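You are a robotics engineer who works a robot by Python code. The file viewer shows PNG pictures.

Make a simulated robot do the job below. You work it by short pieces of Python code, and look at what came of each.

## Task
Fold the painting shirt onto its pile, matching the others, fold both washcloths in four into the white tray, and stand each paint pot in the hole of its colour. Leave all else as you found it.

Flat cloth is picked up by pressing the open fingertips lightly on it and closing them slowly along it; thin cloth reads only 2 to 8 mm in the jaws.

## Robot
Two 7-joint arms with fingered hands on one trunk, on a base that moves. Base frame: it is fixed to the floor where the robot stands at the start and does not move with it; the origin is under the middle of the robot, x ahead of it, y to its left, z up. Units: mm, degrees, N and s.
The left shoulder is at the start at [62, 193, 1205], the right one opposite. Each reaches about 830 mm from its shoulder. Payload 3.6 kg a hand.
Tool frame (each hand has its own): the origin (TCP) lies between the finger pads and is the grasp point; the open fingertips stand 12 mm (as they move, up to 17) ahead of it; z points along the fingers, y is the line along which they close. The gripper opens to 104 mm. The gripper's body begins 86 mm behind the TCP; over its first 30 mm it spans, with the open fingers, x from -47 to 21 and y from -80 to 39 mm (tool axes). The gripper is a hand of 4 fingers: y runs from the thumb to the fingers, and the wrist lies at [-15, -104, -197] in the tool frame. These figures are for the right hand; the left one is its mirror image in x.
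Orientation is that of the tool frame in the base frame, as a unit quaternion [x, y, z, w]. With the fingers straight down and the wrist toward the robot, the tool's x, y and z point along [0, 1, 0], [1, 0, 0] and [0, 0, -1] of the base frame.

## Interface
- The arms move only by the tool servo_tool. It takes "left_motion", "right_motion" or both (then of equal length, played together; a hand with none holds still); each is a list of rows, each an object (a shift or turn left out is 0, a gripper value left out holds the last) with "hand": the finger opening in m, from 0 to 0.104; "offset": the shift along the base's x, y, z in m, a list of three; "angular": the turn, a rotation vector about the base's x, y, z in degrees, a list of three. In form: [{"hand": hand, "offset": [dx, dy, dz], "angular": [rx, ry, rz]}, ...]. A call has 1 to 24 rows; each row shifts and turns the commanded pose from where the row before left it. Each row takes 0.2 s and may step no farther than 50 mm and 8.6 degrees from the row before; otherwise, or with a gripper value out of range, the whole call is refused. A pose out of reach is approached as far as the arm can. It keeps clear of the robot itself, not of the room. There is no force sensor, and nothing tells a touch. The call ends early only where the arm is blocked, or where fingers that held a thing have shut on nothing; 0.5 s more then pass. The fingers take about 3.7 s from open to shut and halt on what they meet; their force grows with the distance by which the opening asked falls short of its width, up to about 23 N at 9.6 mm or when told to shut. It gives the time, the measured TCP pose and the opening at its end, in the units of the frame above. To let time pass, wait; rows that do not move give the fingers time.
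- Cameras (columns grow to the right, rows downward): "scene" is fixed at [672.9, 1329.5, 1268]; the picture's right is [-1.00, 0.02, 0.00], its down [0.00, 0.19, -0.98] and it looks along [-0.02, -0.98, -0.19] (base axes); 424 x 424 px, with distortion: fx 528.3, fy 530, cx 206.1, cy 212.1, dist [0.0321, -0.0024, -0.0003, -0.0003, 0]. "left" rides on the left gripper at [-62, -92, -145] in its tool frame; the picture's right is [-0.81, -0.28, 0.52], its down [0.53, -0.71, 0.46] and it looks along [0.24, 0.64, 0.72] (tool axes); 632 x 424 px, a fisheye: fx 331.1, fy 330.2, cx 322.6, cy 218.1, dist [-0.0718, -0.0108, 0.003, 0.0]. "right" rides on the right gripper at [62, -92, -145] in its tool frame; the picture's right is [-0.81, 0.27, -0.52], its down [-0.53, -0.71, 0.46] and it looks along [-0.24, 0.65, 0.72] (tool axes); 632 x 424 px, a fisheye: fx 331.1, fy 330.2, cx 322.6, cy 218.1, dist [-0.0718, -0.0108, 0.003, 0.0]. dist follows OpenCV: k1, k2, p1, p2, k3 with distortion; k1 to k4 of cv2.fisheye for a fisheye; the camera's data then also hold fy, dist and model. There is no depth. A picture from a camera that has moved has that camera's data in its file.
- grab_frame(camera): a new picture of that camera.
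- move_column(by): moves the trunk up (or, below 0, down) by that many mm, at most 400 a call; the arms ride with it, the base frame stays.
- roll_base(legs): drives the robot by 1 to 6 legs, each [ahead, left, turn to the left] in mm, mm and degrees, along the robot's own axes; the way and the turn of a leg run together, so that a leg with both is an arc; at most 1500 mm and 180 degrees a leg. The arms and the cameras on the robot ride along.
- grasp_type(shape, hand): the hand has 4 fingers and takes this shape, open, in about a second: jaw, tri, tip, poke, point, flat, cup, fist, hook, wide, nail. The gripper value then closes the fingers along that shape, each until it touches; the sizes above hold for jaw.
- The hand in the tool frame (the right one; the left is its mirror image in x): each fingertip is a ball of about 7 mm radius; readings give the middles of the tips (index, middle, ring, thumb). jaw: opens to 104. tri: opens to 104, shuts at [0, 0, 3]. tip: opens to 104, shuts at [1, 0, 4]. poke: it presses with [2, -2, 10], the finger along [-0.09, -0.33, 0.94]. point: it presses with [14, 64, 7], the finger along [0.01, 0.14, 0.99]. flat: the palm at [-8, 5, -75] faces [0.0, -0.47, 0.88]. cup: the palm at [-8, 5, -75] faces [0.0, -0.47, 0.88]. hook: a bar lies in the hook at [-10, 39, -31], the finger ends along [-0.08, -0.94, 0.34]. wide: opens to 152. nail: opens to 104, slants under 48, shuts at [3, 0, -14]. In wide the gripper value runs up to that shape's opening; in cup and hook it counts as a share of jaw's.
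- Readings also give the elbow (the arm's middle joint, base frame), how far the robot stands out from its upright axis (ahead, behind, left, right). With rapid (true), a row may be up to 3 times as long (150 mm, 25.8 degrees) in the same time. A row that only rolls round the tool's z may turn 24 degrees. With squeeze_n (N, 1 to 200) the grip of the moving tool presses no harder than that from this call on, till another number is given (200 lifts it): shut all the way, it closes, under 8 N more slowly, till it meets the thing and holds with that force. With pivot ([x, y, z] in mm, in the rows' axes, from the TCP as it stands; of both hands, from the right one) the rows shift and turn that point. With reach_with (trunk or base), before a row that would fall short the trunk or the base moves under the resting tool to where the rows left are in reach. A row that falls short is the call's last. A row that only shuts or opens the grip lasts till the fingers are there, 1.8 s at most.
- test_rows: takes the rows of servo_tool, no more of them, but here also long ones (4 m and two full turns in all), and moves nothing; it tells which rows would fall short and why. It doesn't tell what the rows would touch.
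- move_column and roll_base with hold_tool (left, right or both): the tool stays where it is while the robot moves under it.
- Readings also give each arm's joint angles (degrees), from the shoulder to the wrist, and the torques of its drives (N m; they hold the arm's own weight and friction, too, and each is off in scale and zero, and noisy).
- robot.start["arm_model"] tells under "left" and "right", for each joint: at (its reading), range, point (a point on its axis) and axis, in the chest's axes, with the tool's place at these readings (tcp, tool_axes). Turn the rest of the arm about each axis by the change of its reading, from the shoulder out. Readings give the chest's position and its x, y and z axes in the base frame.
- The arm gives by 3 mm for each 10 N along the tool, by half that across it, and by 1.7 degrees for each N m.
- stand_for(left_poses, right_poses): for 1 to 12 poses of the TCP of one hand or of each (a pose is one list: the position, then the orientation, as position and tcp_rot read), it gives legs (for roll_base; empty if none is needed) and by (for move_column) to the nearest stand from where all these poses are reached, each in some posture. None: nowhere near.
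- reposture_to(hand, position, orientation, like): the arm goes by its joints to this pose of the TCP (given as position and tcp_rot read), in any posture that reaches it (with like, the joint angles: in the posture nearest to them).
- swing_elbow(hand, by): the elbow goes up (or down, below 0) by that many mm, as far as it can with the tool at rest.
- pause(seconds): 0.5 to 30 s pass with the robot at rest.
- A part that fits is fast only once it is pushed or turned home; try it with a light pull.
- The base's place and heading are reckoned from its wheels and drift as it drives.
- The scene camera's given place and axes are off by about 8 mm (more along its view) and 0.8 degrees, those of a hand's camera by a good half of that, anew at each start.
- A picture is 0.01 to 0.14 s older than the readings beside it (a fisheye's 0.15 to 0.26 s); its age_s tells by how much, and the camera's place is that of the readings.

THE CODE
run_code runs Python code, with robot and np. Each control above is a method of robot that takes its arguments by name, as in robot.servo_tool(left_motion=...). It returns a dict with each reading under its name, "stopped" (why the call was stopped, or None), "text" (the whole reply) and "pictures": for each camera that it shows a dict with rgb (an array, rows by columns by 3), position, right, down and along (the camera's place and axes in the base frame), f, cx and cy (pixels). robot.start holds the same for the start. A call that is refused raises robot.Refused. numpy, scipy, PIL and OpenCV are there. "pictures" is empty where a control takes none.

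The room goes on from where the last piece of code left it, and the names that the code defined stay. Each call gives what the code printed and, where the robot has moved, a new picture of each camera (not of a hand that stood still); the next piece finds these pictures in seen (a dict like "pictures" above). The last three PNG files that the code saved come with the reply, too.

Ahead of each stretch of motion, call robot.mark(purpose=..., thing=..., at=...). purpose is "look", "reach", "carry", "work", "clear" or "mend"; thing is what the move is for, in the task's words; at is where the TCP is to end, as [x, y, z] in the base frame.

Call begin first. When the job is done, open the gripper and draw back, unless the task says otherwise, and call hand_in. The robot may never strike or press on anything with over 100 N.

Request:
begin()

```text
The code runs in /workdir/runs/start0.
time: 0.0
left_position: [306.8, 180.2, 1375.9]
left_tcp_rot: [0.706, 0.708, 0.0, 0.0]
left_width: 103.7
left_shape: jaw
left_fingertips: [[-5.9, 58.4, 3.4], [11.0, 59.0, 3.7], [28.0, 59.5, 0.6], [-0.2, -59.4, 1.9]]
left_joint angles: [30.6, 133.2, 55.4, 109.5, -51.4, 90.6, -129.1]
left_joint torques: [2.93, 5.76, 2.81, -5.03, -0.41, -0.47, -0.04]
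left_elbow: [55.0, 404.0, 1436.0]
right_position: [345.8, -80.3, 1335.5]
right_tcp_rot: [0.706, 0.708, 0.0, 0.0]
right_width: 103.7
right_shape: jaw
right_fingertips: [[6.3, 57.4, 2.9], [-10.8, 59.1, 4.1], [-28.0, 59.0, -0.5], [0.2, -58.3, 1.9]]
right_joint angles: [162.4, 36.6, -73.2, 111.6, -73.0, 107.9, -101.2]
right_joint torques: [7.97, -1.84, 4.57, -3.96, -0.98, -0.08, -0.17]
right_elbow: [236.0, -356.0, 1407.0]
trunk travel left (down, up): [-436.0, 100.0]
robot x, y, heading: [-0.8, 0.3, 0.0]
stands out: [420.0, 260.0, 480.0, 420.0]
chest position: [43.8, 0.0, 1213.1]
chest axes: [[0.9071, 0.0, -0.4209], [0.0, 1.0, 0.0], [0.4209, 0.0, 0.9071]]
at 0 s; pictures: scene, right, left
```

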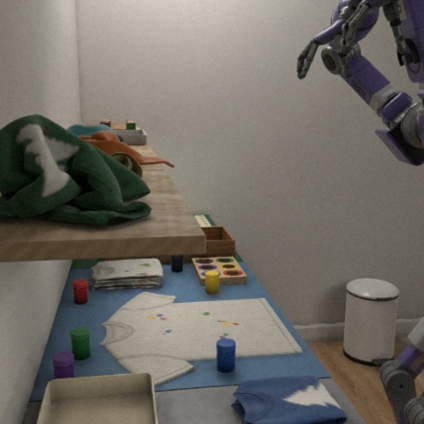

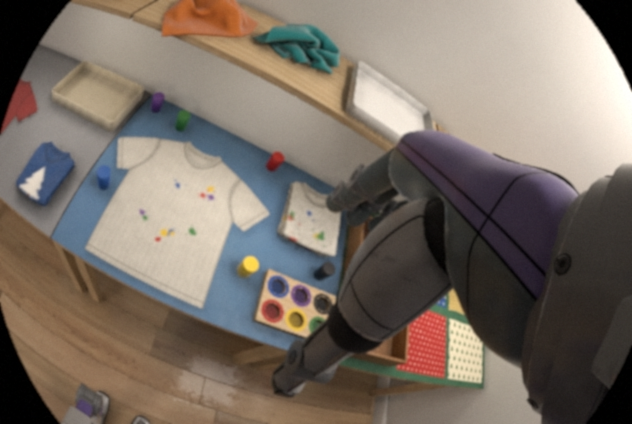

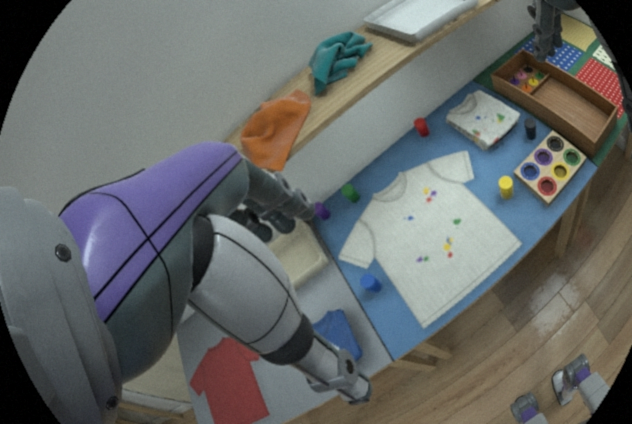

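```python
import numpy as np, cv2, json, os
from PIL import Image
print(robot.start.keys())
for k,v in robot.start['pictures'].items():
    print(k,{a:(b if a!='rgb' else b.shape) for a,b in v.items()})
print(robot.start['arm_model'])
S=robot.start['pictures']
for k in S:
    im=Image.fromarray(S[k]['rgb']); im=im.resize((im.width*3,im.height*3),Image.BICUBIC); im.save(f'{k}0.png')
print(os.listdir('.'))
```

```text
dict_keys(['stopped', 'text', 'time', 'left_position', 'left_tcp_rot', 'left_width', 'left_shape', 'left_fingertips', 'left_joint angles', 'left_joint torques', 'left_elbow', 'right_position', 'right_tcp_rot', 'right_width', 'right_shape', 'right_fingertips', 'right_joint angles', 'right_joint torques', 'right_elbow', 'trunk travel left (down, up)', 'robot x, y, heading', 'stands out', 'chest position', 'chest axes', 'pictures', 'arm_model'])
scene {'position': array([ 672.9, 1329.5, 1268. ]), 'right': array([-0.9998,  0.0222,  0.    ]), 'down': array([ 0.0041,  0.1856, -0.9826]), 'along': array([-0.0218, -0.9824, -0.1857]), 'f': 528.3, 'cx': 206.1, 'cy': 212.1, 'fy': 530.0, 'dist': array([ 0.0321, -0.0024, -0.0003, -0.0003,  0.    ]), 'model': 'radial', 'age_s': 0.031, 'rgb': (424, 424, 3)}
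right {'position': array([ 254. ,  -18.2, 1481.2]), 'right': array([ 0.2746, -0.8095,  0.5188]), 'down': array([-0.7124, -0.5338, -0.4557]), 'along': array([ 0.6458, -0.2444, -0.7233]), 'f': 331.1, 'cx': 322.6, 'cy': 218.1, 'fy': 330.2, 'dist': array([-0.0718, -0.0108,  0.003 ,  0.    ]), 'model': 'fisheye', 'age_s': 0.225, 'rgb': (424, 632, 3)}
left {'position': array([ 215.4,  118.2, 1520.7]), 'right': array([-0.2739, -0.8114, -0.5164]), 'down': array([-0.7135,  0.5315, -0.4566]), 'along': array([ 0.6449,  0.2433, -0.7244]), 'f': 331.1, 'cx': 322.6, 'cy': 218.1, 'fy': 330.2, 'dist': array([-0.0718, -0.0108,  0.003 ,  0.    ]), 'model': 'fisheye', 'age_s': 0.217, 'rgb': (424, 632, 3)}
{'left': {'at': [30.59, 133.17, 55.4, 109.55, -51.43, 90.57, -129.13], 'range': [[-66.0, 170.0], [-23.0, 147.0], [-147.0, 147.0], [2.0, 144.0], [-164.0, 164.0], [-115.0, 115.0], [-172.0, 172.0]], 'point': [[20.0, 124.6, 0.0], [20.0, 192.6, 0.0], [-12.6, 260.9, 55.1], [-83.3, 403.7, 207.3], [-64.4, 346.9, 283.1], [-7.8, 195.1, 393.2], [40.8, 195.2, 367.3]], 'axis': [[0.0, -1.0, 0.0], [0.8609, 0.0, 0.5088], [0.3481, -0.7293, -0.589], [0.9193, 0.3885, 0.0624], [-0.2893, 0.7748, -0.5622], [0.3647, 0.6322, 0.6836], [-0.8821, -0.0004, 0.471]], 'slides': [False, False, False, False, False, False, False], 'tcp': [170.0, 180.2, 258.3], 'tool_axes': [[-0.001, 1.0, -0.0011], [0.907, 0.0014, 0.421], [0.421, -0.0006, -0.907]]}, 'right': {'at': [162.44, 36.61, -73.18, 111.56, -72.96, 107.91, -101.16], 'range': [[-66.0, 170.0], [-23.0, 147.0], [-147.0, 147.0], [2.0, 144.0], [-164.0, 164.0], [-115.0, 115.0], [-172.0, 172.0]], 'point': [[20.0, -124.6, 0.0], [20.0, -192.6, 0.0], [42.6, -248.4, 71.6], [92.5, -356.3, 257.2], [80.9, -278.2, 312.9], [44.6, -95.3, 372.9], [93.1, -95.3, 347.0]], 'axis': [[0.0, -1.0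, 0.0], [0.9534, 0.0, -0.3017], [0.2422, -0.5964, 0.7653], [-0.9647, -0.2322, 0.1243], [-0.1853, 0.9337, 0.3063], [-0.4616, 0.1924, -0.8659], [0.8824, 0.0002, -0.4704]], 'slides': [False, False, False, False, False, False, False], 'tcp': [222.5, -80.3, 238.1], 'tool_axes': [[-0.0007, 1.0, -0.0009], [0.9068, 0.001, 0.4217], [0.4217, -0.0005, -0.9068]]}}
['now.json', '.link', 'left0.png', '.new', '.mark', '.shown', 'right0.png', 'scene0.png', 'printed.txt', 'pics']
at 0 s; pictures: scene0.png, right0.png, left0.png
```

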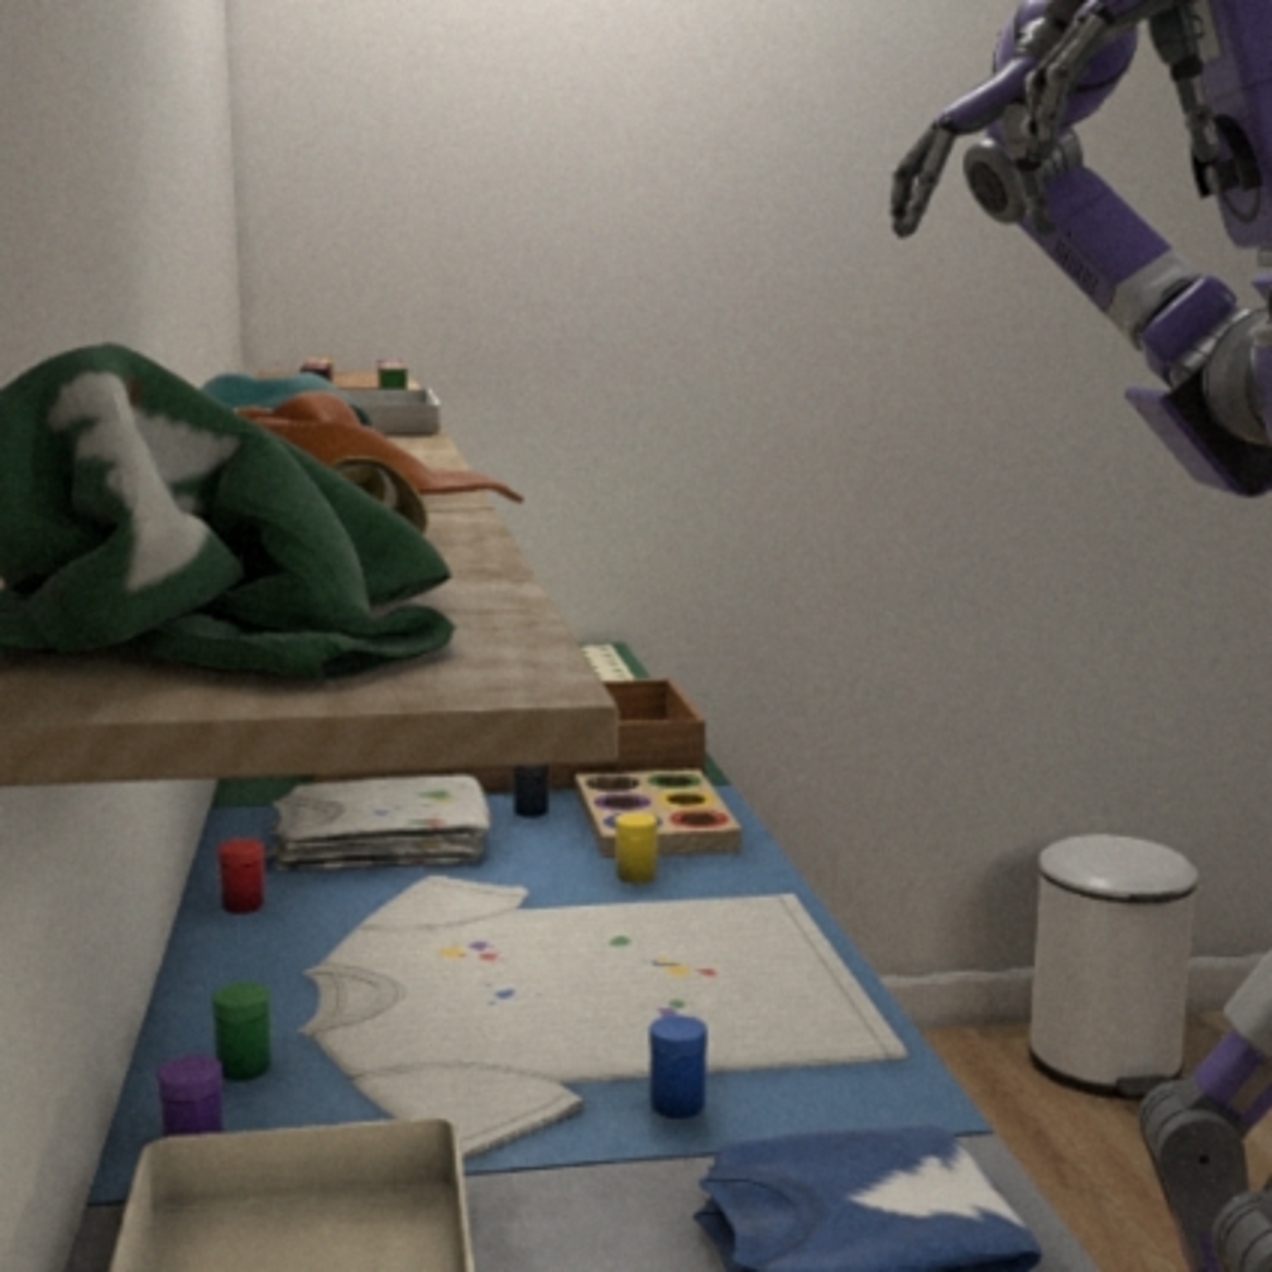

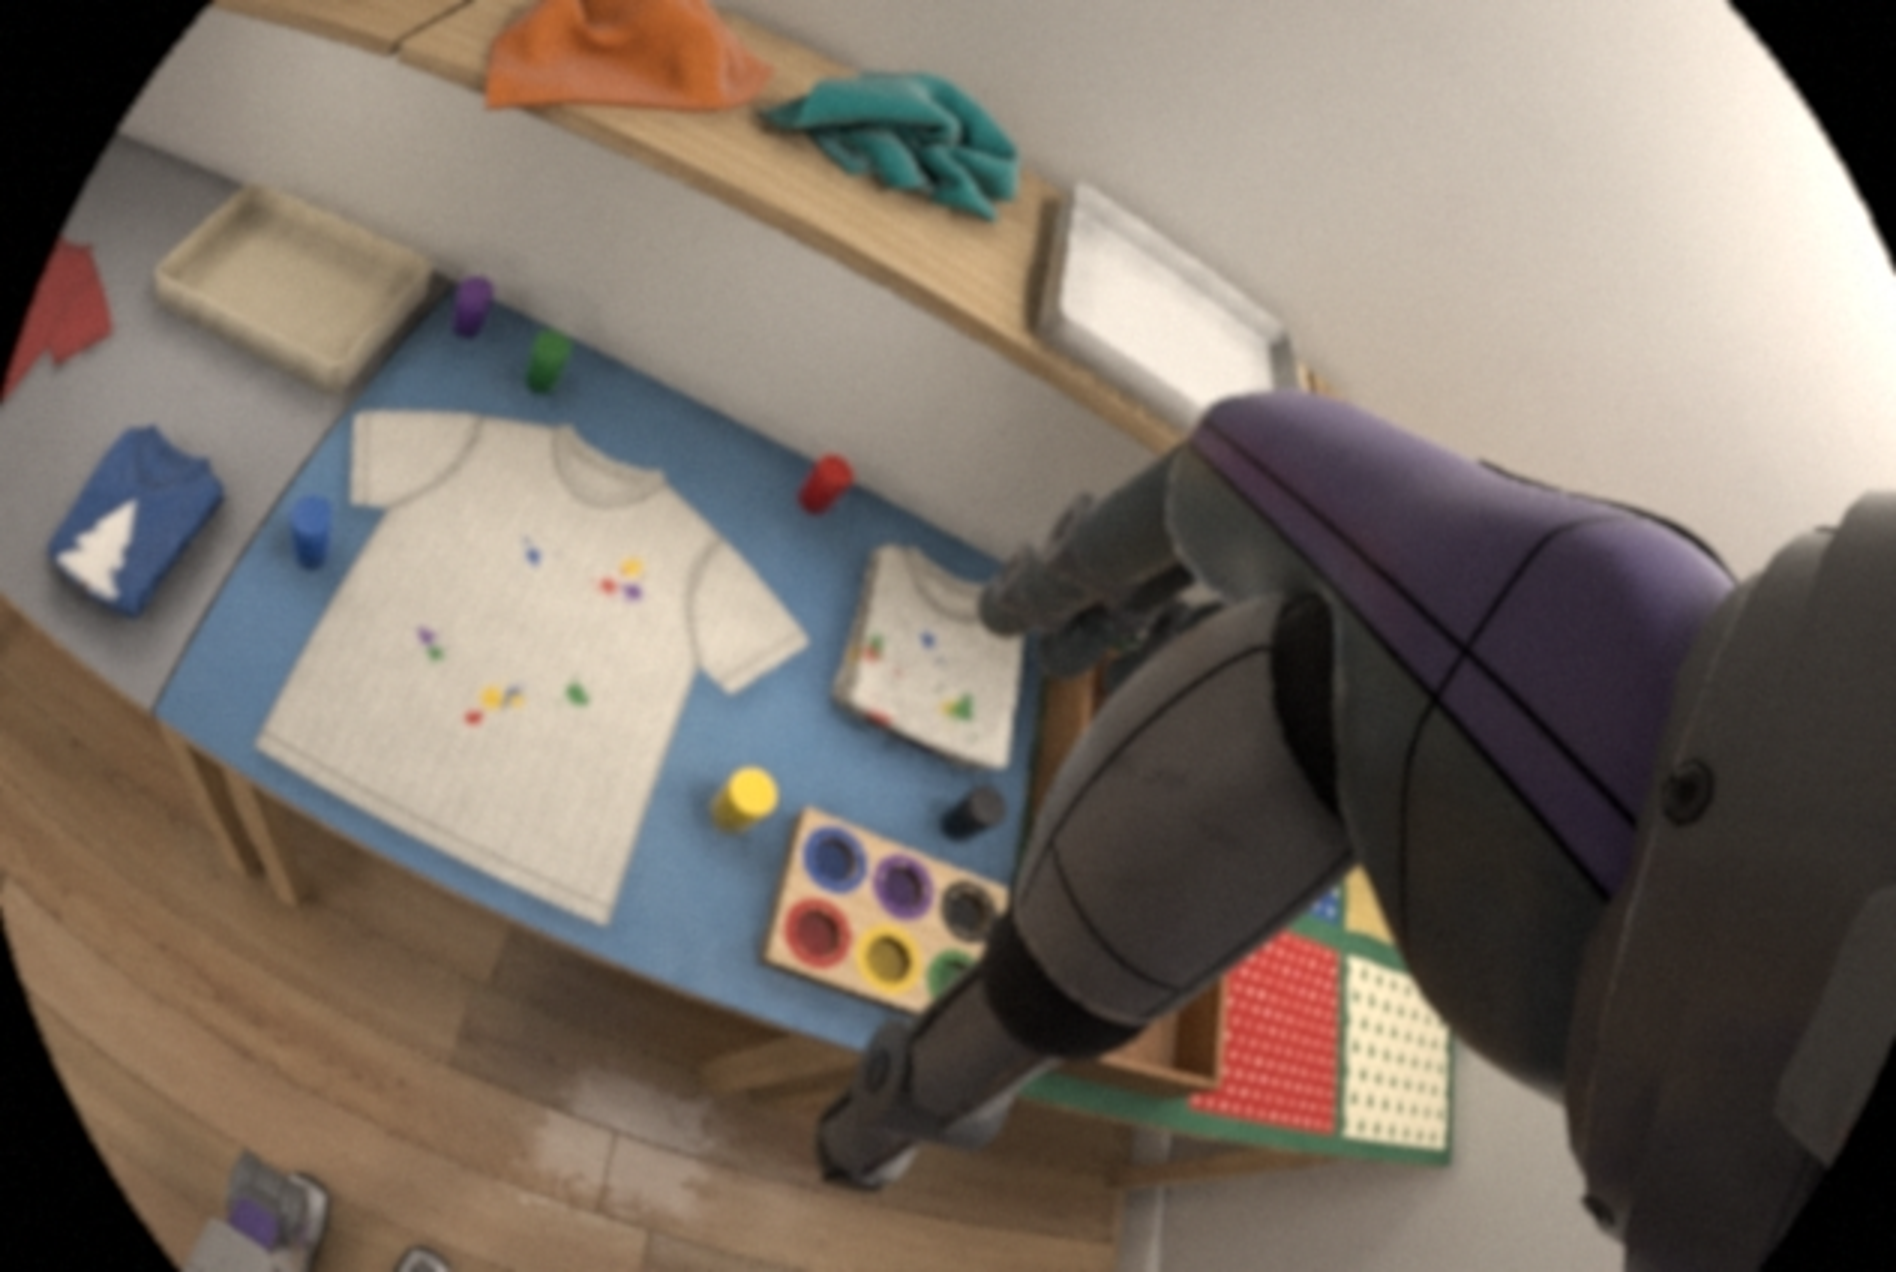

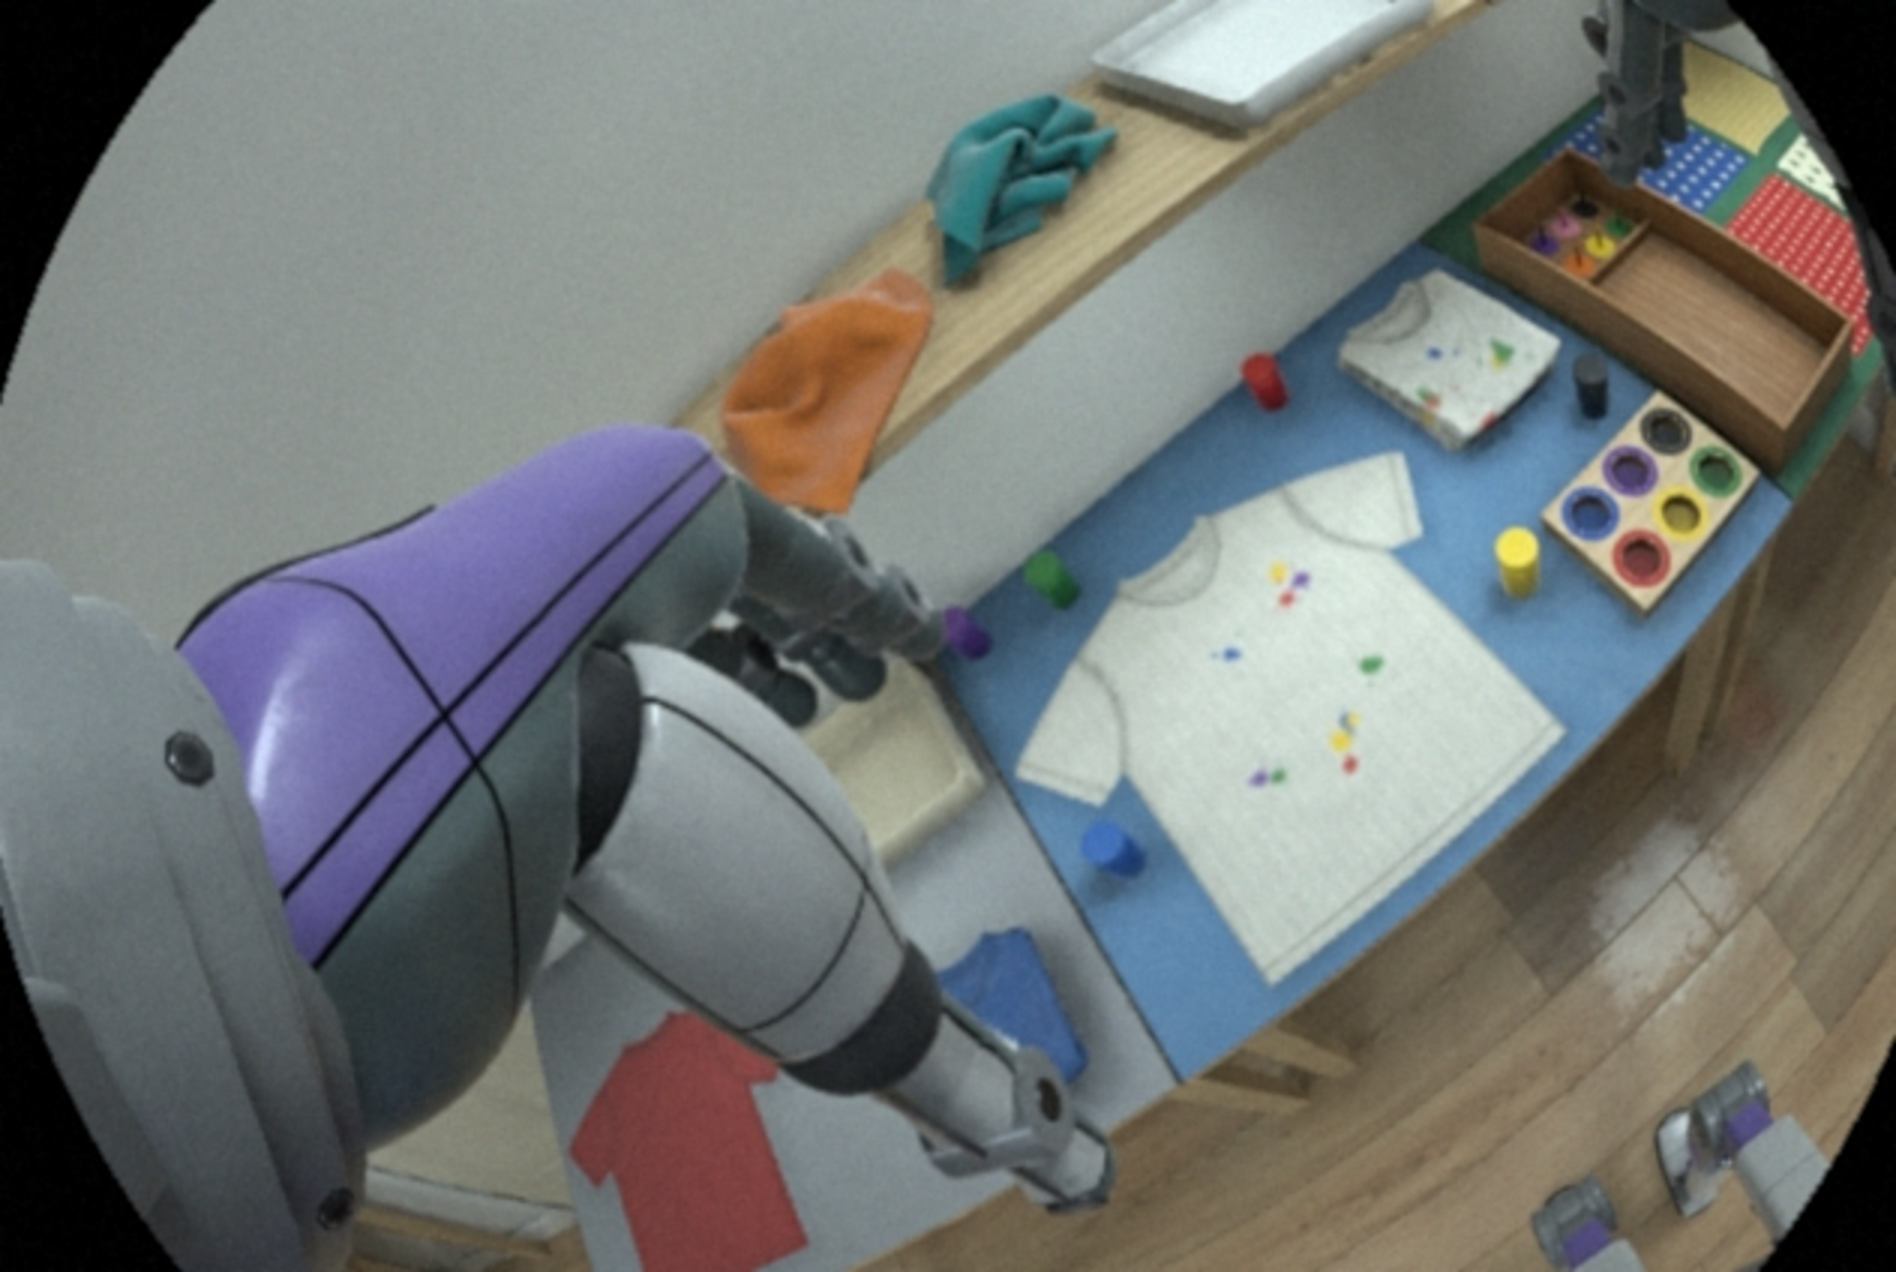

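```python
lib = r'''
import numpy as np, cv2
from PIL import Image, ImageDraw
from scipy.spatial.transform import Rotation as Rot
def camR(c): return np.stack([c['right'],c['down'],c['along']],1)
def proj(c,P):
    P=np.atleast_2d(np.array(P,float))
    X=(P-c['position'])@camR(c)
    d=c['dist']
    if c['model']=='fisheye':
        r=np.hypot(X[:,0],X[:,1]); th=np.arctan2(r,X[:,2])
        td=th*(1+d[0]*th**2+d[1]*th**4+d[2]*th**6+d[3]*th**8)
        s=td/np.maximum(r,1e-9); x=X[:,0]*s; y=X[:,1]*s
    else:
        a=X[:,0]/X[:,2]; b=X[:,1]/X[:,2]; r2=a*a+b*b
        k=1+d[0]*r2+d[1]*r2**2+d[4]*r2**3
        x=a*k+2*d[2]*a*b+d[3]*(r2+2*a*a); y=b*k+d[2]*(r2+2*b*b)+2*d[3]*a*b
    return np.stack([c['f']*x+c['cx'],c['fy']*y+c['cy']],1)
def ray(c,uv):
    x=(uv[0]-c['cx'])/c['f']; y=(uv[1]-c['cy'])/c['fy']; d=c['dist']
    if c['model']=='fisheye':
        td=np.hypot(x,y); th=td
        for i in range(30):
            f=th*(1+d[0]*th**2+d[1]*th**4+d[2]*th**6+d[3]*th**8)-td
            th-=f/(1+3*d[0]*th**2+5*d[1]*th**4+7*d[2]*th**6+9*d[3]*th**8)
        v=np.array([x/max(td,1e-9)*np.sin(th),y/max(td,1e-9)*np.sin(th),np.cos(th)])
    else:
        a,b=x,y
        for i in range(20):
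            r2=a*a+b*b;k=1+d[0]*r2+d[1]*r2**2+d[4]*r2**3
            a=(x-2*d[2]*a*b-d[3]*(r2+2*a*a))/k; b=(y-d[2]*(r2+2*b*b)-2*d[3]*a*b)/k
        v=np.array([a,b,1.]); v/=np.linalg.norm(v)
    w=camR(c)@v
    return w/np.linalg.norm(w)
def onz(c,uv,z):
    r=ray(c,uv); return c['position']+r*(z-c['position'][2])/r[2]
def tri(obs):
    A=np.zeros((3,3));b=np.zeros(3)
    for c,uv in obs:
        r=ray(c,uv);M=np.eye(3)-np.outer(r,r);A+=M;b+=M@c['position']
    P=np.linalg.solve(A,b)
    return P,[float(np.linalg.norm(proj(c,P)[0]-uv)) for c,uv in obs]
def u3(x,y,s=3): return np.array([(x+.5)/s-.5,(y+.5)/s-.5])
def ortho(c,z,xr,yr,s=1.5,name=None,grid=50,gain=1.0):
    # top view: up = +x, left = +y
    H=int((xr[1]-xr[0])*s);W=int((yr[1]-yr[0])*s)
    xx=xr[1]-(np.arange(H)+.5)/s; yy=yr[1]-(np.arange(W)+.5)/s
    X,Y=np.meshgrid(xx,yy,indexing='ij')
    uv=proj(c,np.stack([X.ravel(),Y.ravel(),np.full(X.size,z)],1)).reshape(H,W,2).astype(np.float32)
    im=cv2.remap(c['rgb'],uv[...,0],uv[...,1],cv2.INTER_CUBIC)
    im=np.clip(im*gain,0,255).astype(np.uint8) if gain!=1 else im
    im=Image.fromarray(im)
    if grid:
        d=ImageDraw.Draw(im,'RGBA')
        for x in range(int(np.ceil(xr[0]/grid))*grid,int(xr[1])+1,grid):
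            v=(xr[1]-x)*s; d.line([(0,v),(W,v)],fill=(255,0,255,60)); d.text((2,v-11),str(x),fill=(255,255,0,255))
        for y in range(int(np.ceil(yr[0]/grid))*grid,int(yr[1])+1,grid):
            u=(yr[1]-y)*s; d.line([(u,0),(u,H)],fill=(255,0,255,60)); d.text((u+2,2),str(y),fill=(255,255,0,255))
    if name: im.save(name)
    return im
def crop(c,box,s=6,name=None,gain=1.0,grid=20):
    a=c['rgb'][box[1]:box[3],box[0]:box[2]]
    if gain!=1: a=np.clip(a*float(gain),0,255).astype(np.uint8)
    im=Image.fromarray(a).resize((a.shape[1]*s,a.shape[0]*s),Image.BICUBIC)
    if grid:
        d=ImageDraw.Draw(im,'RGBA')
        for x in range(int(np.ceil(box[0]/grid))*grid,box[2],grid):
            u=(x-box[0]+.5)*s; d.line([(u,0),(u,8)],fill=(255,255,0,255)); d.text((u+2,8),str(x),fill=(255,255,0,255))
        for y in range(int(np.ceil(box[1]/grid))*grid,box[3],grid):
            v=(y-box[1]+.5)*s; d.line([(0,v),(8,v)],fill=(255,255,0,255)); d.text((10,v-5),str(y),fill=(255,255,0,255))
    if name: im.save(name)
    return im
'''
open('lib.py','w').write(lib); exec(lib)
np.set_printoptions(precision=1,suppress=True,linewidth=150)
pts={ # scene,right,left
'blue spot':((504,993),(533,555),(1231,654)),
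'green spot':((620,941),(577,693),(1371,664)),
'red spot low':((708,972),(474,717),(1350,765)),
'red spot up':((488,957),(608,586),(1287,599)),
'purple up':((479,945),(632,592),(1301,580)),
'yellow up':((452,953),(631,568),(1279,573)),
'green low':((678,1004),(435,653),(1279,776)),
'hemL':((907,1055),(257,745),(1272,985)),
'hemR':((795,894),(607,925),(1566,732)),
'slRtop':((433,876),(808,643),(1402,452)),
'slRbot':((527,888),(731,693),(1423,535)),
'slLbot':((583,1103),(353,503),(1102,806)),
'neckL':((303,1031),(566,424),(1119,583)),
'neckR':((305,971),(662,471),(1200,516)),
'potY':((636,818),(752,792),(1517,547)),
'potB':((678,1027),(312,514),(1105,843)),
'potG':((241,993),(551,346),(1044,568)),
'potR':((241,846),(834,470),(1259,366)),
'potP':((190,1066),(475,291),(957,620)),
'holeR':((698,819),(817,932),(1641,558)),
'holeY':((686,799),(889,958),(1681,513)),
'holeP':((622,802),(903,886),(1630,470)),
'holeK':((612,782),(968,910),(1666,430)),
'pilegreen':((437,795),(961,708),(1501,353)),
'pileblue':((381,813),(928,639),(1435,353)),
'tablecorner':((995,1133),(155,712),(1182,1083)),
'orangetip':((522,499),(488,106),(850,512)),
}
for k,v in pts.items():
    obs=[(S[n],u3(*p)) for n,p in zip(['scene','right','left'],v)]
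    P,e=tri(obs); print(k,P,np.array(e), tri(obs[1:])[0])
```

```text
blue spot [729.8 139.7 751.1] [4.1 2.2 1.7] [708.5 137.3 775. ]
green spot [636.9  35.9 754.6] [2.9 1.9 1.5] [620.   37.  778.5]
red spot low [566.3  98.  752.4] [2.7 1.5 1.4] [555.8  97.6 768.3]
red spot up [747.   66.6 751.5] [3.9 2.3 1.6] [725.1  66.7 775.3]
purple up [755.4  45.2 753.2] [4.1 2.5 1.7] [732.   46.1 778.1]
yellow up [777.4  58.9 751.7] [4.1 2.5 1.7] [752.9  59.2 777.1]
green low [594.4 156.8 750.5] [2.9 1.7 1.3] [579.8 153.9 773.7]
hemL [432.2 240.2 747.9] [2.  1.  1.3] [425.9 236.6 764.2]
hemR [474.9 -74.5 758.2] [1.2 0.8 0.8] [469.5 -72.1 769.7]
slRtop [ 810.7 -116.7  758.7] [3.4 2.5 1.3] [ 782.8 -109.2  787.2]
slRbot [718.1 -76.9 759.7] [4.  2.4 2. ] [697.4 -71.9 781.6]
slLbot [666.9 312.4 745.5] [4.5 1.7 2. ] [651.6 306.4 763.4]
neckL [878.8 201.4 748.4] [4.3 2.2 1.6] [846.6 195.2 779. ]
neckR [895.3  92.4 749.9] [4.5 2.2 1.9] [863.6  91.1 778.1]
potY [ 616.8 -123.7  813.7] [3.2 2.6 1.4] [ 599.9 -117.1  835.4]
potB [602.7 309.7 800.5] [3.8 1.4 2.3] [587.7 302.3 821.3]
potG [909.  256.3 800. ] [6.2 2.8 2.3] [868.5 246.  833. ]
potR [974.1 -51.2 807.5] [5.1 3.2 1.9] [929.6 -45.4 840.4]
potP [918.  366.2 797.8] [7.  3.1 2.7] [860.3 342.3 848.3]
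holeR [ 551.6 -223.3  782.7] [2.4 2.  1.3] [ 536.1 -212.   809.5]
holeY [ 560. -287.  785.] [2.2 2.  1.3] [ 541.1 -270.   818.8]
holeP [ 627.2 -277.7  783.9] [2.6 2.5 1.3] [ 602.2 -259.2  821.6]
holeK [ 635.9 -340.5  787.3] [2.8 2.7 1.5] [ 604.1 -312.7  835.2]
pilegreen [ 818.6 -267.4  792.5] [3.7 2.9 1.5] [ 787.2 -252.1  822. ]
pileblue [ 869.9 -213.2  789.7] [4.  2.8 1.7] [ 832.1 -198.9  823.5]
tablecorner [393.5 342.2 740.4] [2.  0.7 1.4] [389.4 338.6 751.2]
orangetip [ 707.6  283.1 1155.3] [5.1 1.8 3.5] [ 698.8  280.6 1155.7]
at 0 s; pictures: none, as the robot has not moved
```

```python
from scipy.optimize import least_squares
CORR={n:np.zeros(6) for n in ['scene','right','left']}
def fix(c,n,p=None):
    p=CORR[n] if p is None else p
    R=camR(c); R2=R@Rot.from_rotvec(np.radians(p[3:])).as_matrix()
    d=dict(c); d['position']=c['position']+R@p[:3]; d['right'],d['down'],d['along']=R2.T
    return d
OBS=[] # (name of point, cam name, raw cam, uv)
for k,v in pts.items():
    for n,p in zip(['scene','right','left'],v): OBS.append((k,n,S[n],u3(*p)))
FLAT=['blue spot','green spot','red spot low','red spot up','purple up','yellow up','green low','hemL','hemR','slRtop','slRbot','slLbot','neckL','neckR']
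GROUPS=[FLAT,['potY','potB','potG','potR','potP'],['holeR','holeY','holeP','holeK']]
KNOWN={}
def BA(verbose=True):
    names=sorted({o[0] for o in OBS}); idx={k:i for i,k in enumerate(names)}
    P0=[]
    for k in names:
        if k in KNOWN: P0.append(KNOWN[k][0]); continue
        P0.append(tri([(fix(o[2],o[1]),o[3]) for o in OBS if o[0]==k])[0])
    P0=np.array(P0,float); cams=['scene','right','left']
    def res(x):
        C={n:x[6*i:6*i+6] for i,n in enumerate(cams)}; P=x[18:].reshape(-1,3); r=[]; cache={}
        for k,n,c,uv in OBS:
            if id(c) not in cache: cache[id(c)]=fix(c,n,C[n])
            r.extend((proj(cache[id(c)],P[idx[k]])[0]-uv)/0.5)
        r.extend(C['scene']/np.array([5,5,10,.5,.5,.5]))
        for n in cams[1:]: r.extend(C[n]/np.array([3,3,4,.3,.3,.3]))
        for g in GROUPS:
            z=np.array([P[idx[k],2] for k in g if k in idx]); r.extend((z-z.mean())/0.7)
        for k,(p,s) in KNOWN.items():
            if k in idx: r.extend((P[idx[k]]-p)/s)
        return np.array(r)
    x0=np.concatenate([CORR[n] for n in cams]+[P0.ravel()])
    s=least_squares(res,x0,loss='soft_l1')
    for i,n in enumerate(cams): CORR[n]=s.x[6*i:6*i+6]
    P=s.x[18:].reshape(-1,3); out={k:P[idx[k]] for k in names}
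    if verbose:
        for n in cams: print(n,np.round(CORR[n],2).tolist())
        for k in names:
            print(k,out[k],np.array([np.linalg.norm(proj(fix(o[2],o[1]),out[k])[0]-o[3]) for o in OBS if o[0]==k]))
    return out
PT=BA()
```

```text
scene [3.59, -0.13, -5.78, -1.26, -0.52, -0.32]
right [-0.47, 0.35, -0.79, -0.08, 0.47, 0.19]
left [0.17, -1.87, 1.85, 0.05, -0.28, 0.5]
blue spot [745.7 142.5 723.9] [0.3 0.1 0.1]
green low [606.9 161.2 723.7] [0.2 0.  0.3]
green spot [651.7  35.8 723.9] [0.3 0.2 0.1]
hemL [440.5 247.9 723.6] [0.1 0.3 0.2]
hemR [485.6 -78.9 723.6] [0.6 0.5 0.4]
holeK [ 654.8 -361.8  744.2] [0.3 0.3 0.2]
holeP [ 644.7 -294.2  744.1] [0.1 0.1 0.2]
holeR [ 565.8 -236.3  744.1] [0.3 0.2 0.1]
holeY [ 575.2 -304.3  744.1] [0.1 0.  0.1]
neckL [896.7 205.  723.7] [0.6 0.3 0.6]
neckR [914.7  92.8 723.5] [0.5 0.3 0.1]
orangetip [ 721.   287.9 1141.3] [0.4 1.3 0.2]
pileblue [ 893.8 -225.7  754.8] [0.2 0.2 0.1]
pilegreen [ 842.  -283.1  755.5] [0.1 0.1 0.2]
potB [614.5 317.8 779. ] [0.1 0.5 0.6]
potG [927.1 260.3 778.8] [0.5 0.7 0.4]
potP [936.  371.4 778.8] [0.3 1.6 0.7]
potR [997.8 -56.6 778.8] [0.1 0.3 0.3]
potY [ 632.8 -131.5  779. ] [0.5 0.5 0.2]
purple up [772.9  44.8 723.8] [0.2 0.3 0.1]
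red spot low [578.6 100.6 723.7] [0.  0.2 0.2]
red spot up [763.6  67.2 723.5] [0.2 0.2 0.1]
slLbot [679.8 320.1 723.7] [0.3 0.2 0.5]
slRbot [737.1 -82.7 724. ] [1.2 0.1 0.3]
slRtop [ 832.4 -124.6  723.9] [0.7 0.2 0.4]
tablecorner [400.7 352.5 719. ] [0.1 0.6 0.6]
yellow up [794.9  59.  723.6] [0.2 0.2 0. ]
at 0 s; pictures: none, as the robot has not moved
```

```python
st=robot.start
def tips(st,h):
    R=Rot.from_quat(st[h+'_tcp_rot']).as_matrix(); return np.array(st[h+'_position'])+np.array(st[h+'_fingertips'])@R.T
def avg(cam,n=6):
    fr=[robot.grab_frame(camera=cam)['pictures'][cam] for i in range(n)]
    d=dict(fr[-1]); d['rgb']=np.clip(np.mean([f['rgb'].astype(float) for f in fr],0)+.5,0,255).astype(np.uint8); return d
S2={k:avg(k,8) for k in S}
def overlay(c,n,box,s,P,name,gain=1.0):
    im=crop(c,box,s,gain=gain); d=ImageDraw.Draw(im)
    for cc,col in ((c,'red'),(fix(c,n),'lime')):
        for p in P:
            uv=proj(cc,p)[0]; r=7*cc['f']/np.linalg.norm(p-cc['position'])*s
            u=(uv[0]-box[0]+.5)*s; v=(uv[1]-box[1]+.5)*s
            d.ellipse([u-r,v-r,u+r,v+r],outline=col)
    im.save(name)
T=np.vstack([tips(st,'left'),tips(st,'right')])
overlay(S2['scene'],'scene',(280,0,424,110),8,T,'a.png',1.5)
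overlay(S2['left'],'left',(220,0,632,424),3,T,'b.png',1.3)
overlay(S2['right'],'right',(220,120,450,424),4,T,'c.png',1.5)
```

```text
at 0 s; pictures: a.png, b.png, c.png
```

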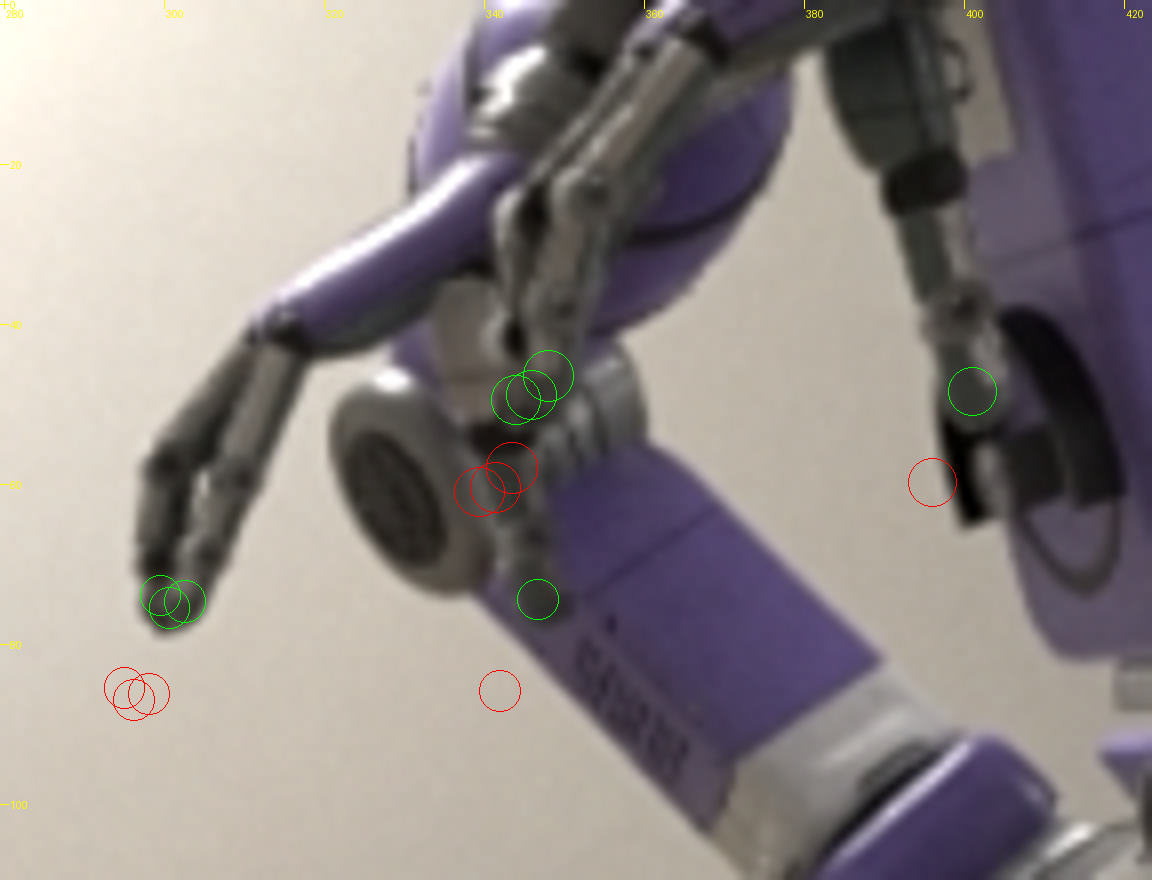

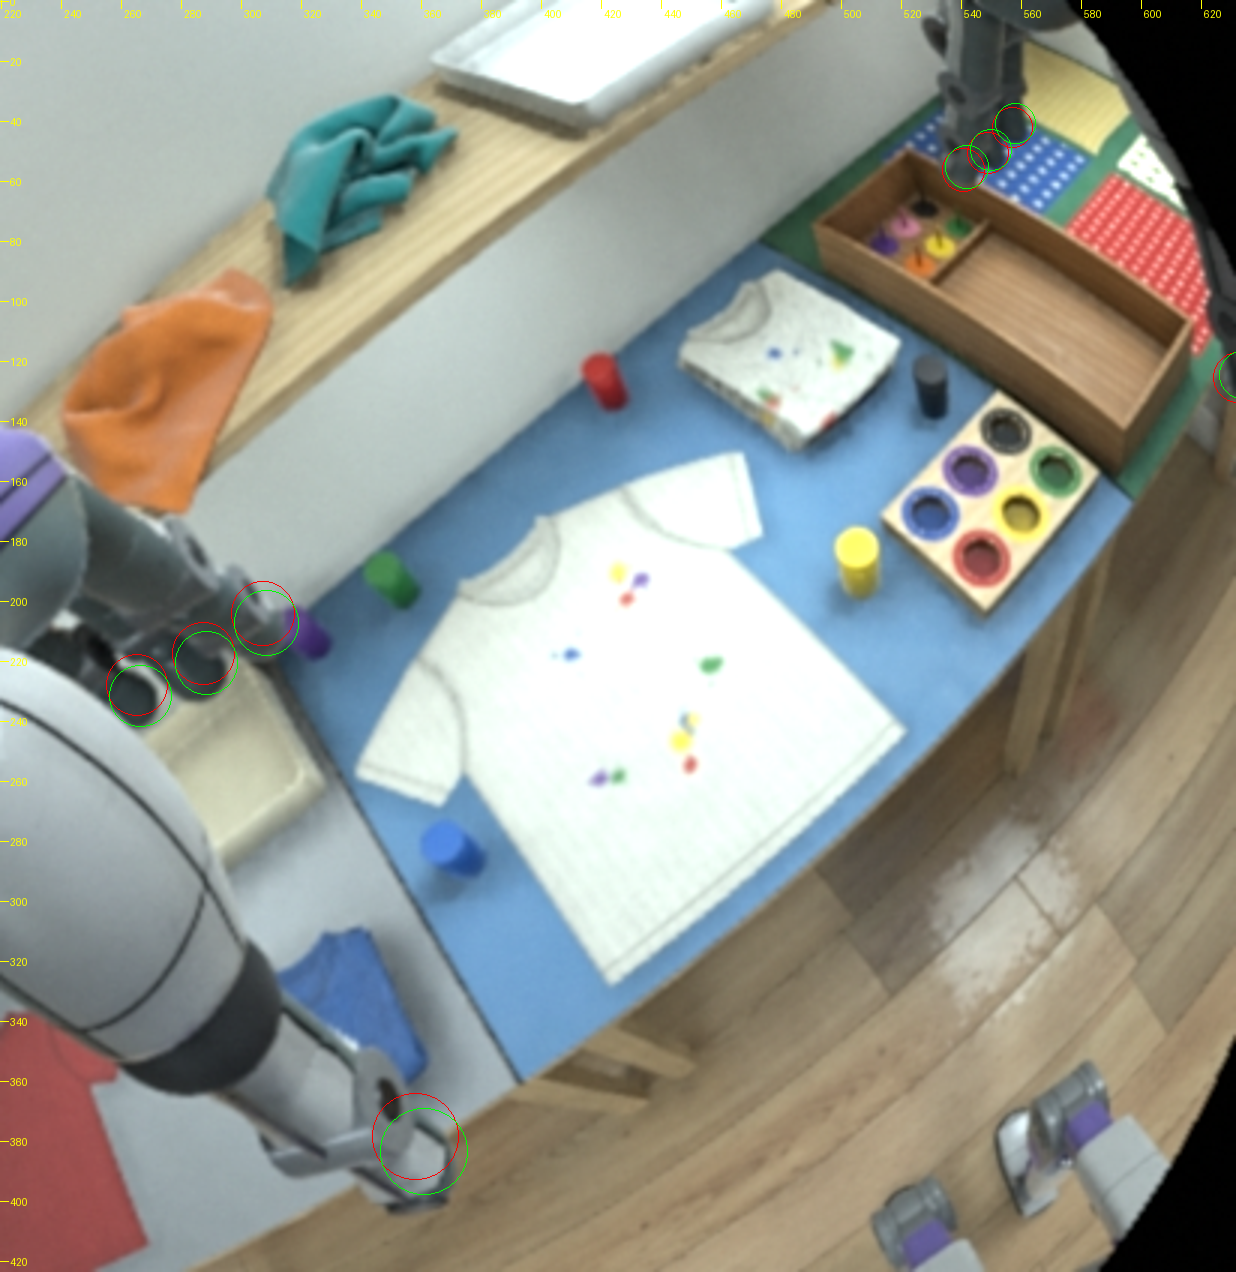

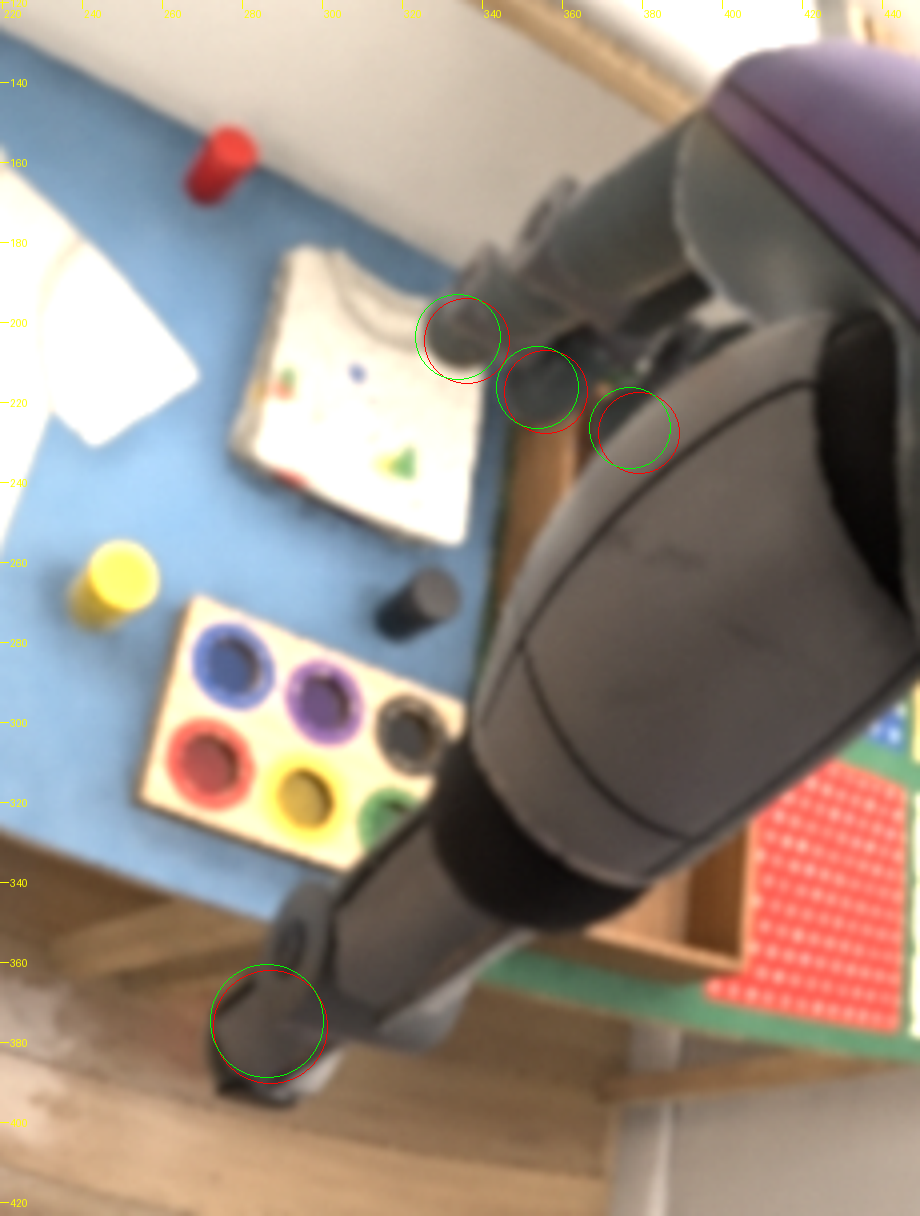

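```python
def cp(box,s,x,y): return np.array([box[0]+(x+.5)/s-.5, box[1]+(y+.5)/s-.5])
TR=tips(st,'right');TL=tips(st,'left')
KNOWN['Rthumb']=(TR[3],1.5);KNOWN['Rmid']=(TR[1],1.5);KNOWN['Lthumb']=(TL[3],1.5);KNOWN['Ridx']=(TR[0],1.5);KNOWN['Lmid']=(TL[1],1.5);KNOWN['Lidx']=(TL[0],1.5)
b=(280,0)
OBS+= [('Rthumb','scene',S['scene'],cp(b,8,541,604)),('Rmid','scene',S['scene'],cp(b,8,167,611)),('Lthumb','scene',S['scene'],cp(b,8,974,398))]
b=(220,0)
OBS+= [('Ridx','left',S['left'],cp(b,3,964,166)),('Lmid','left',S['left'],cp(b,3,201,668))]
b=(220,120)
OBS+= [('Rmid','right',S['right'],cp(b,4,533,383))]
PT=BA()
C0={n:fix(S2[n],n) for n in S2}
ortho(C0['left'],722,(350,1100),(-500,500),1.4,'a.png');
ortho(C0['right'],722,(350,1100),(-500,500),1.4,'b.png');
ortho(C0['scene'],722,(350,1100),(-500,500),1.4,'c.png',gain=1.3);
```

```text
scene [2.86, -1.32, -3.16, -1.24, -0.47, -0.35]
right [0.21, 0.7, -0.63, -0.07, 0.46, 0.22]
left [1.11, -2.52, 1.62, 0.07, -0.31, 0.53]
Lmid [ 365.5  191.8 1372.2] [0.]
Lthumb [ 247.5  179.8 1373.6] [0.1]
Ridx [ 403.4  -74.  1333. ] [0.1]
Rmid [ 405.3  -90.8 1331.4] [0.1 0. ]
Rthumb [ 287.   -80.1 1333.5] [0.2]
blue spot [744.8 141.7 726. ] [0.2 0.1 0.1]
green low [606.3 160.3 725.8] [0.2 0.  0.3]
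green spot [650.9  35.2 726. ] [0.3 0.2 0.1]
hemL [440.3 246.9 725.7] [0.1 0.3 0.2]
hemR [485.2 -79.1 725.8] [0.6 0.5 0.4]
holeK [ 653.7 -361.1  746.6] [0.3 0.3 0.2]
holeP [ 643.6 -293.7  746.4] [0.1 0.1 0.2]
holeR [ 565.  -236.   746.4] [0.3 0.2 0.1]
holeY [ 574.3 -303.8  746.4] [0.1 0.  0.1]
neckL [895.5 204.1 725.8] [0.7 0.3 0.6]
neckR [913.5  92.  725.6] [0.6 0.3 0.1]
orangetip [ 720.5  286.7 1142.3] [0.3 1.3 0.3]
pileblue [ 892.3 -225.6  756.9] [0.2 0.2 0.1]
pilegreen [ 840.6 -282.8  757.6] [0.1 0.1 0.2]
potB [614.  316.6 780.9] [0.2 0.5 0.6]
potG [926.  259.2 780.6] [0.4 0.7 0.5]
potP [935.  370.1 780.7] [0.3 1.6 0.7]
potR [996.3 -57.1 780.7] [0.1 0.3 0.3]
potY [ 632.  -131.7  780.9] [0.5 0.5 0.2]
purple up [771.8  44.2 725.9] [0.2 0.3 0.1]
red spot low [578.   99.9 725.8] [0.1 0.2 0.2]
red spot up [762.7  66.5 725.6] [0.2 0.2 0.1]
slLbot [679.2 318.9 725.7] [0.3 0.3 0.5]
slRbot [736.1 -82.9 726.1] [1.2 0.1 0.3]
slRtop [ 831.1 -124.8  726. ] [0.7 0.2 0.4]
tablecorner [400.6 351.4 721.1] [0.1 0.7 0.5]
yellow up [793.9  58.4 725.6] [0.2 0.2 0. ]
at 0 s; pictures: a.png, b.png, c.png
```

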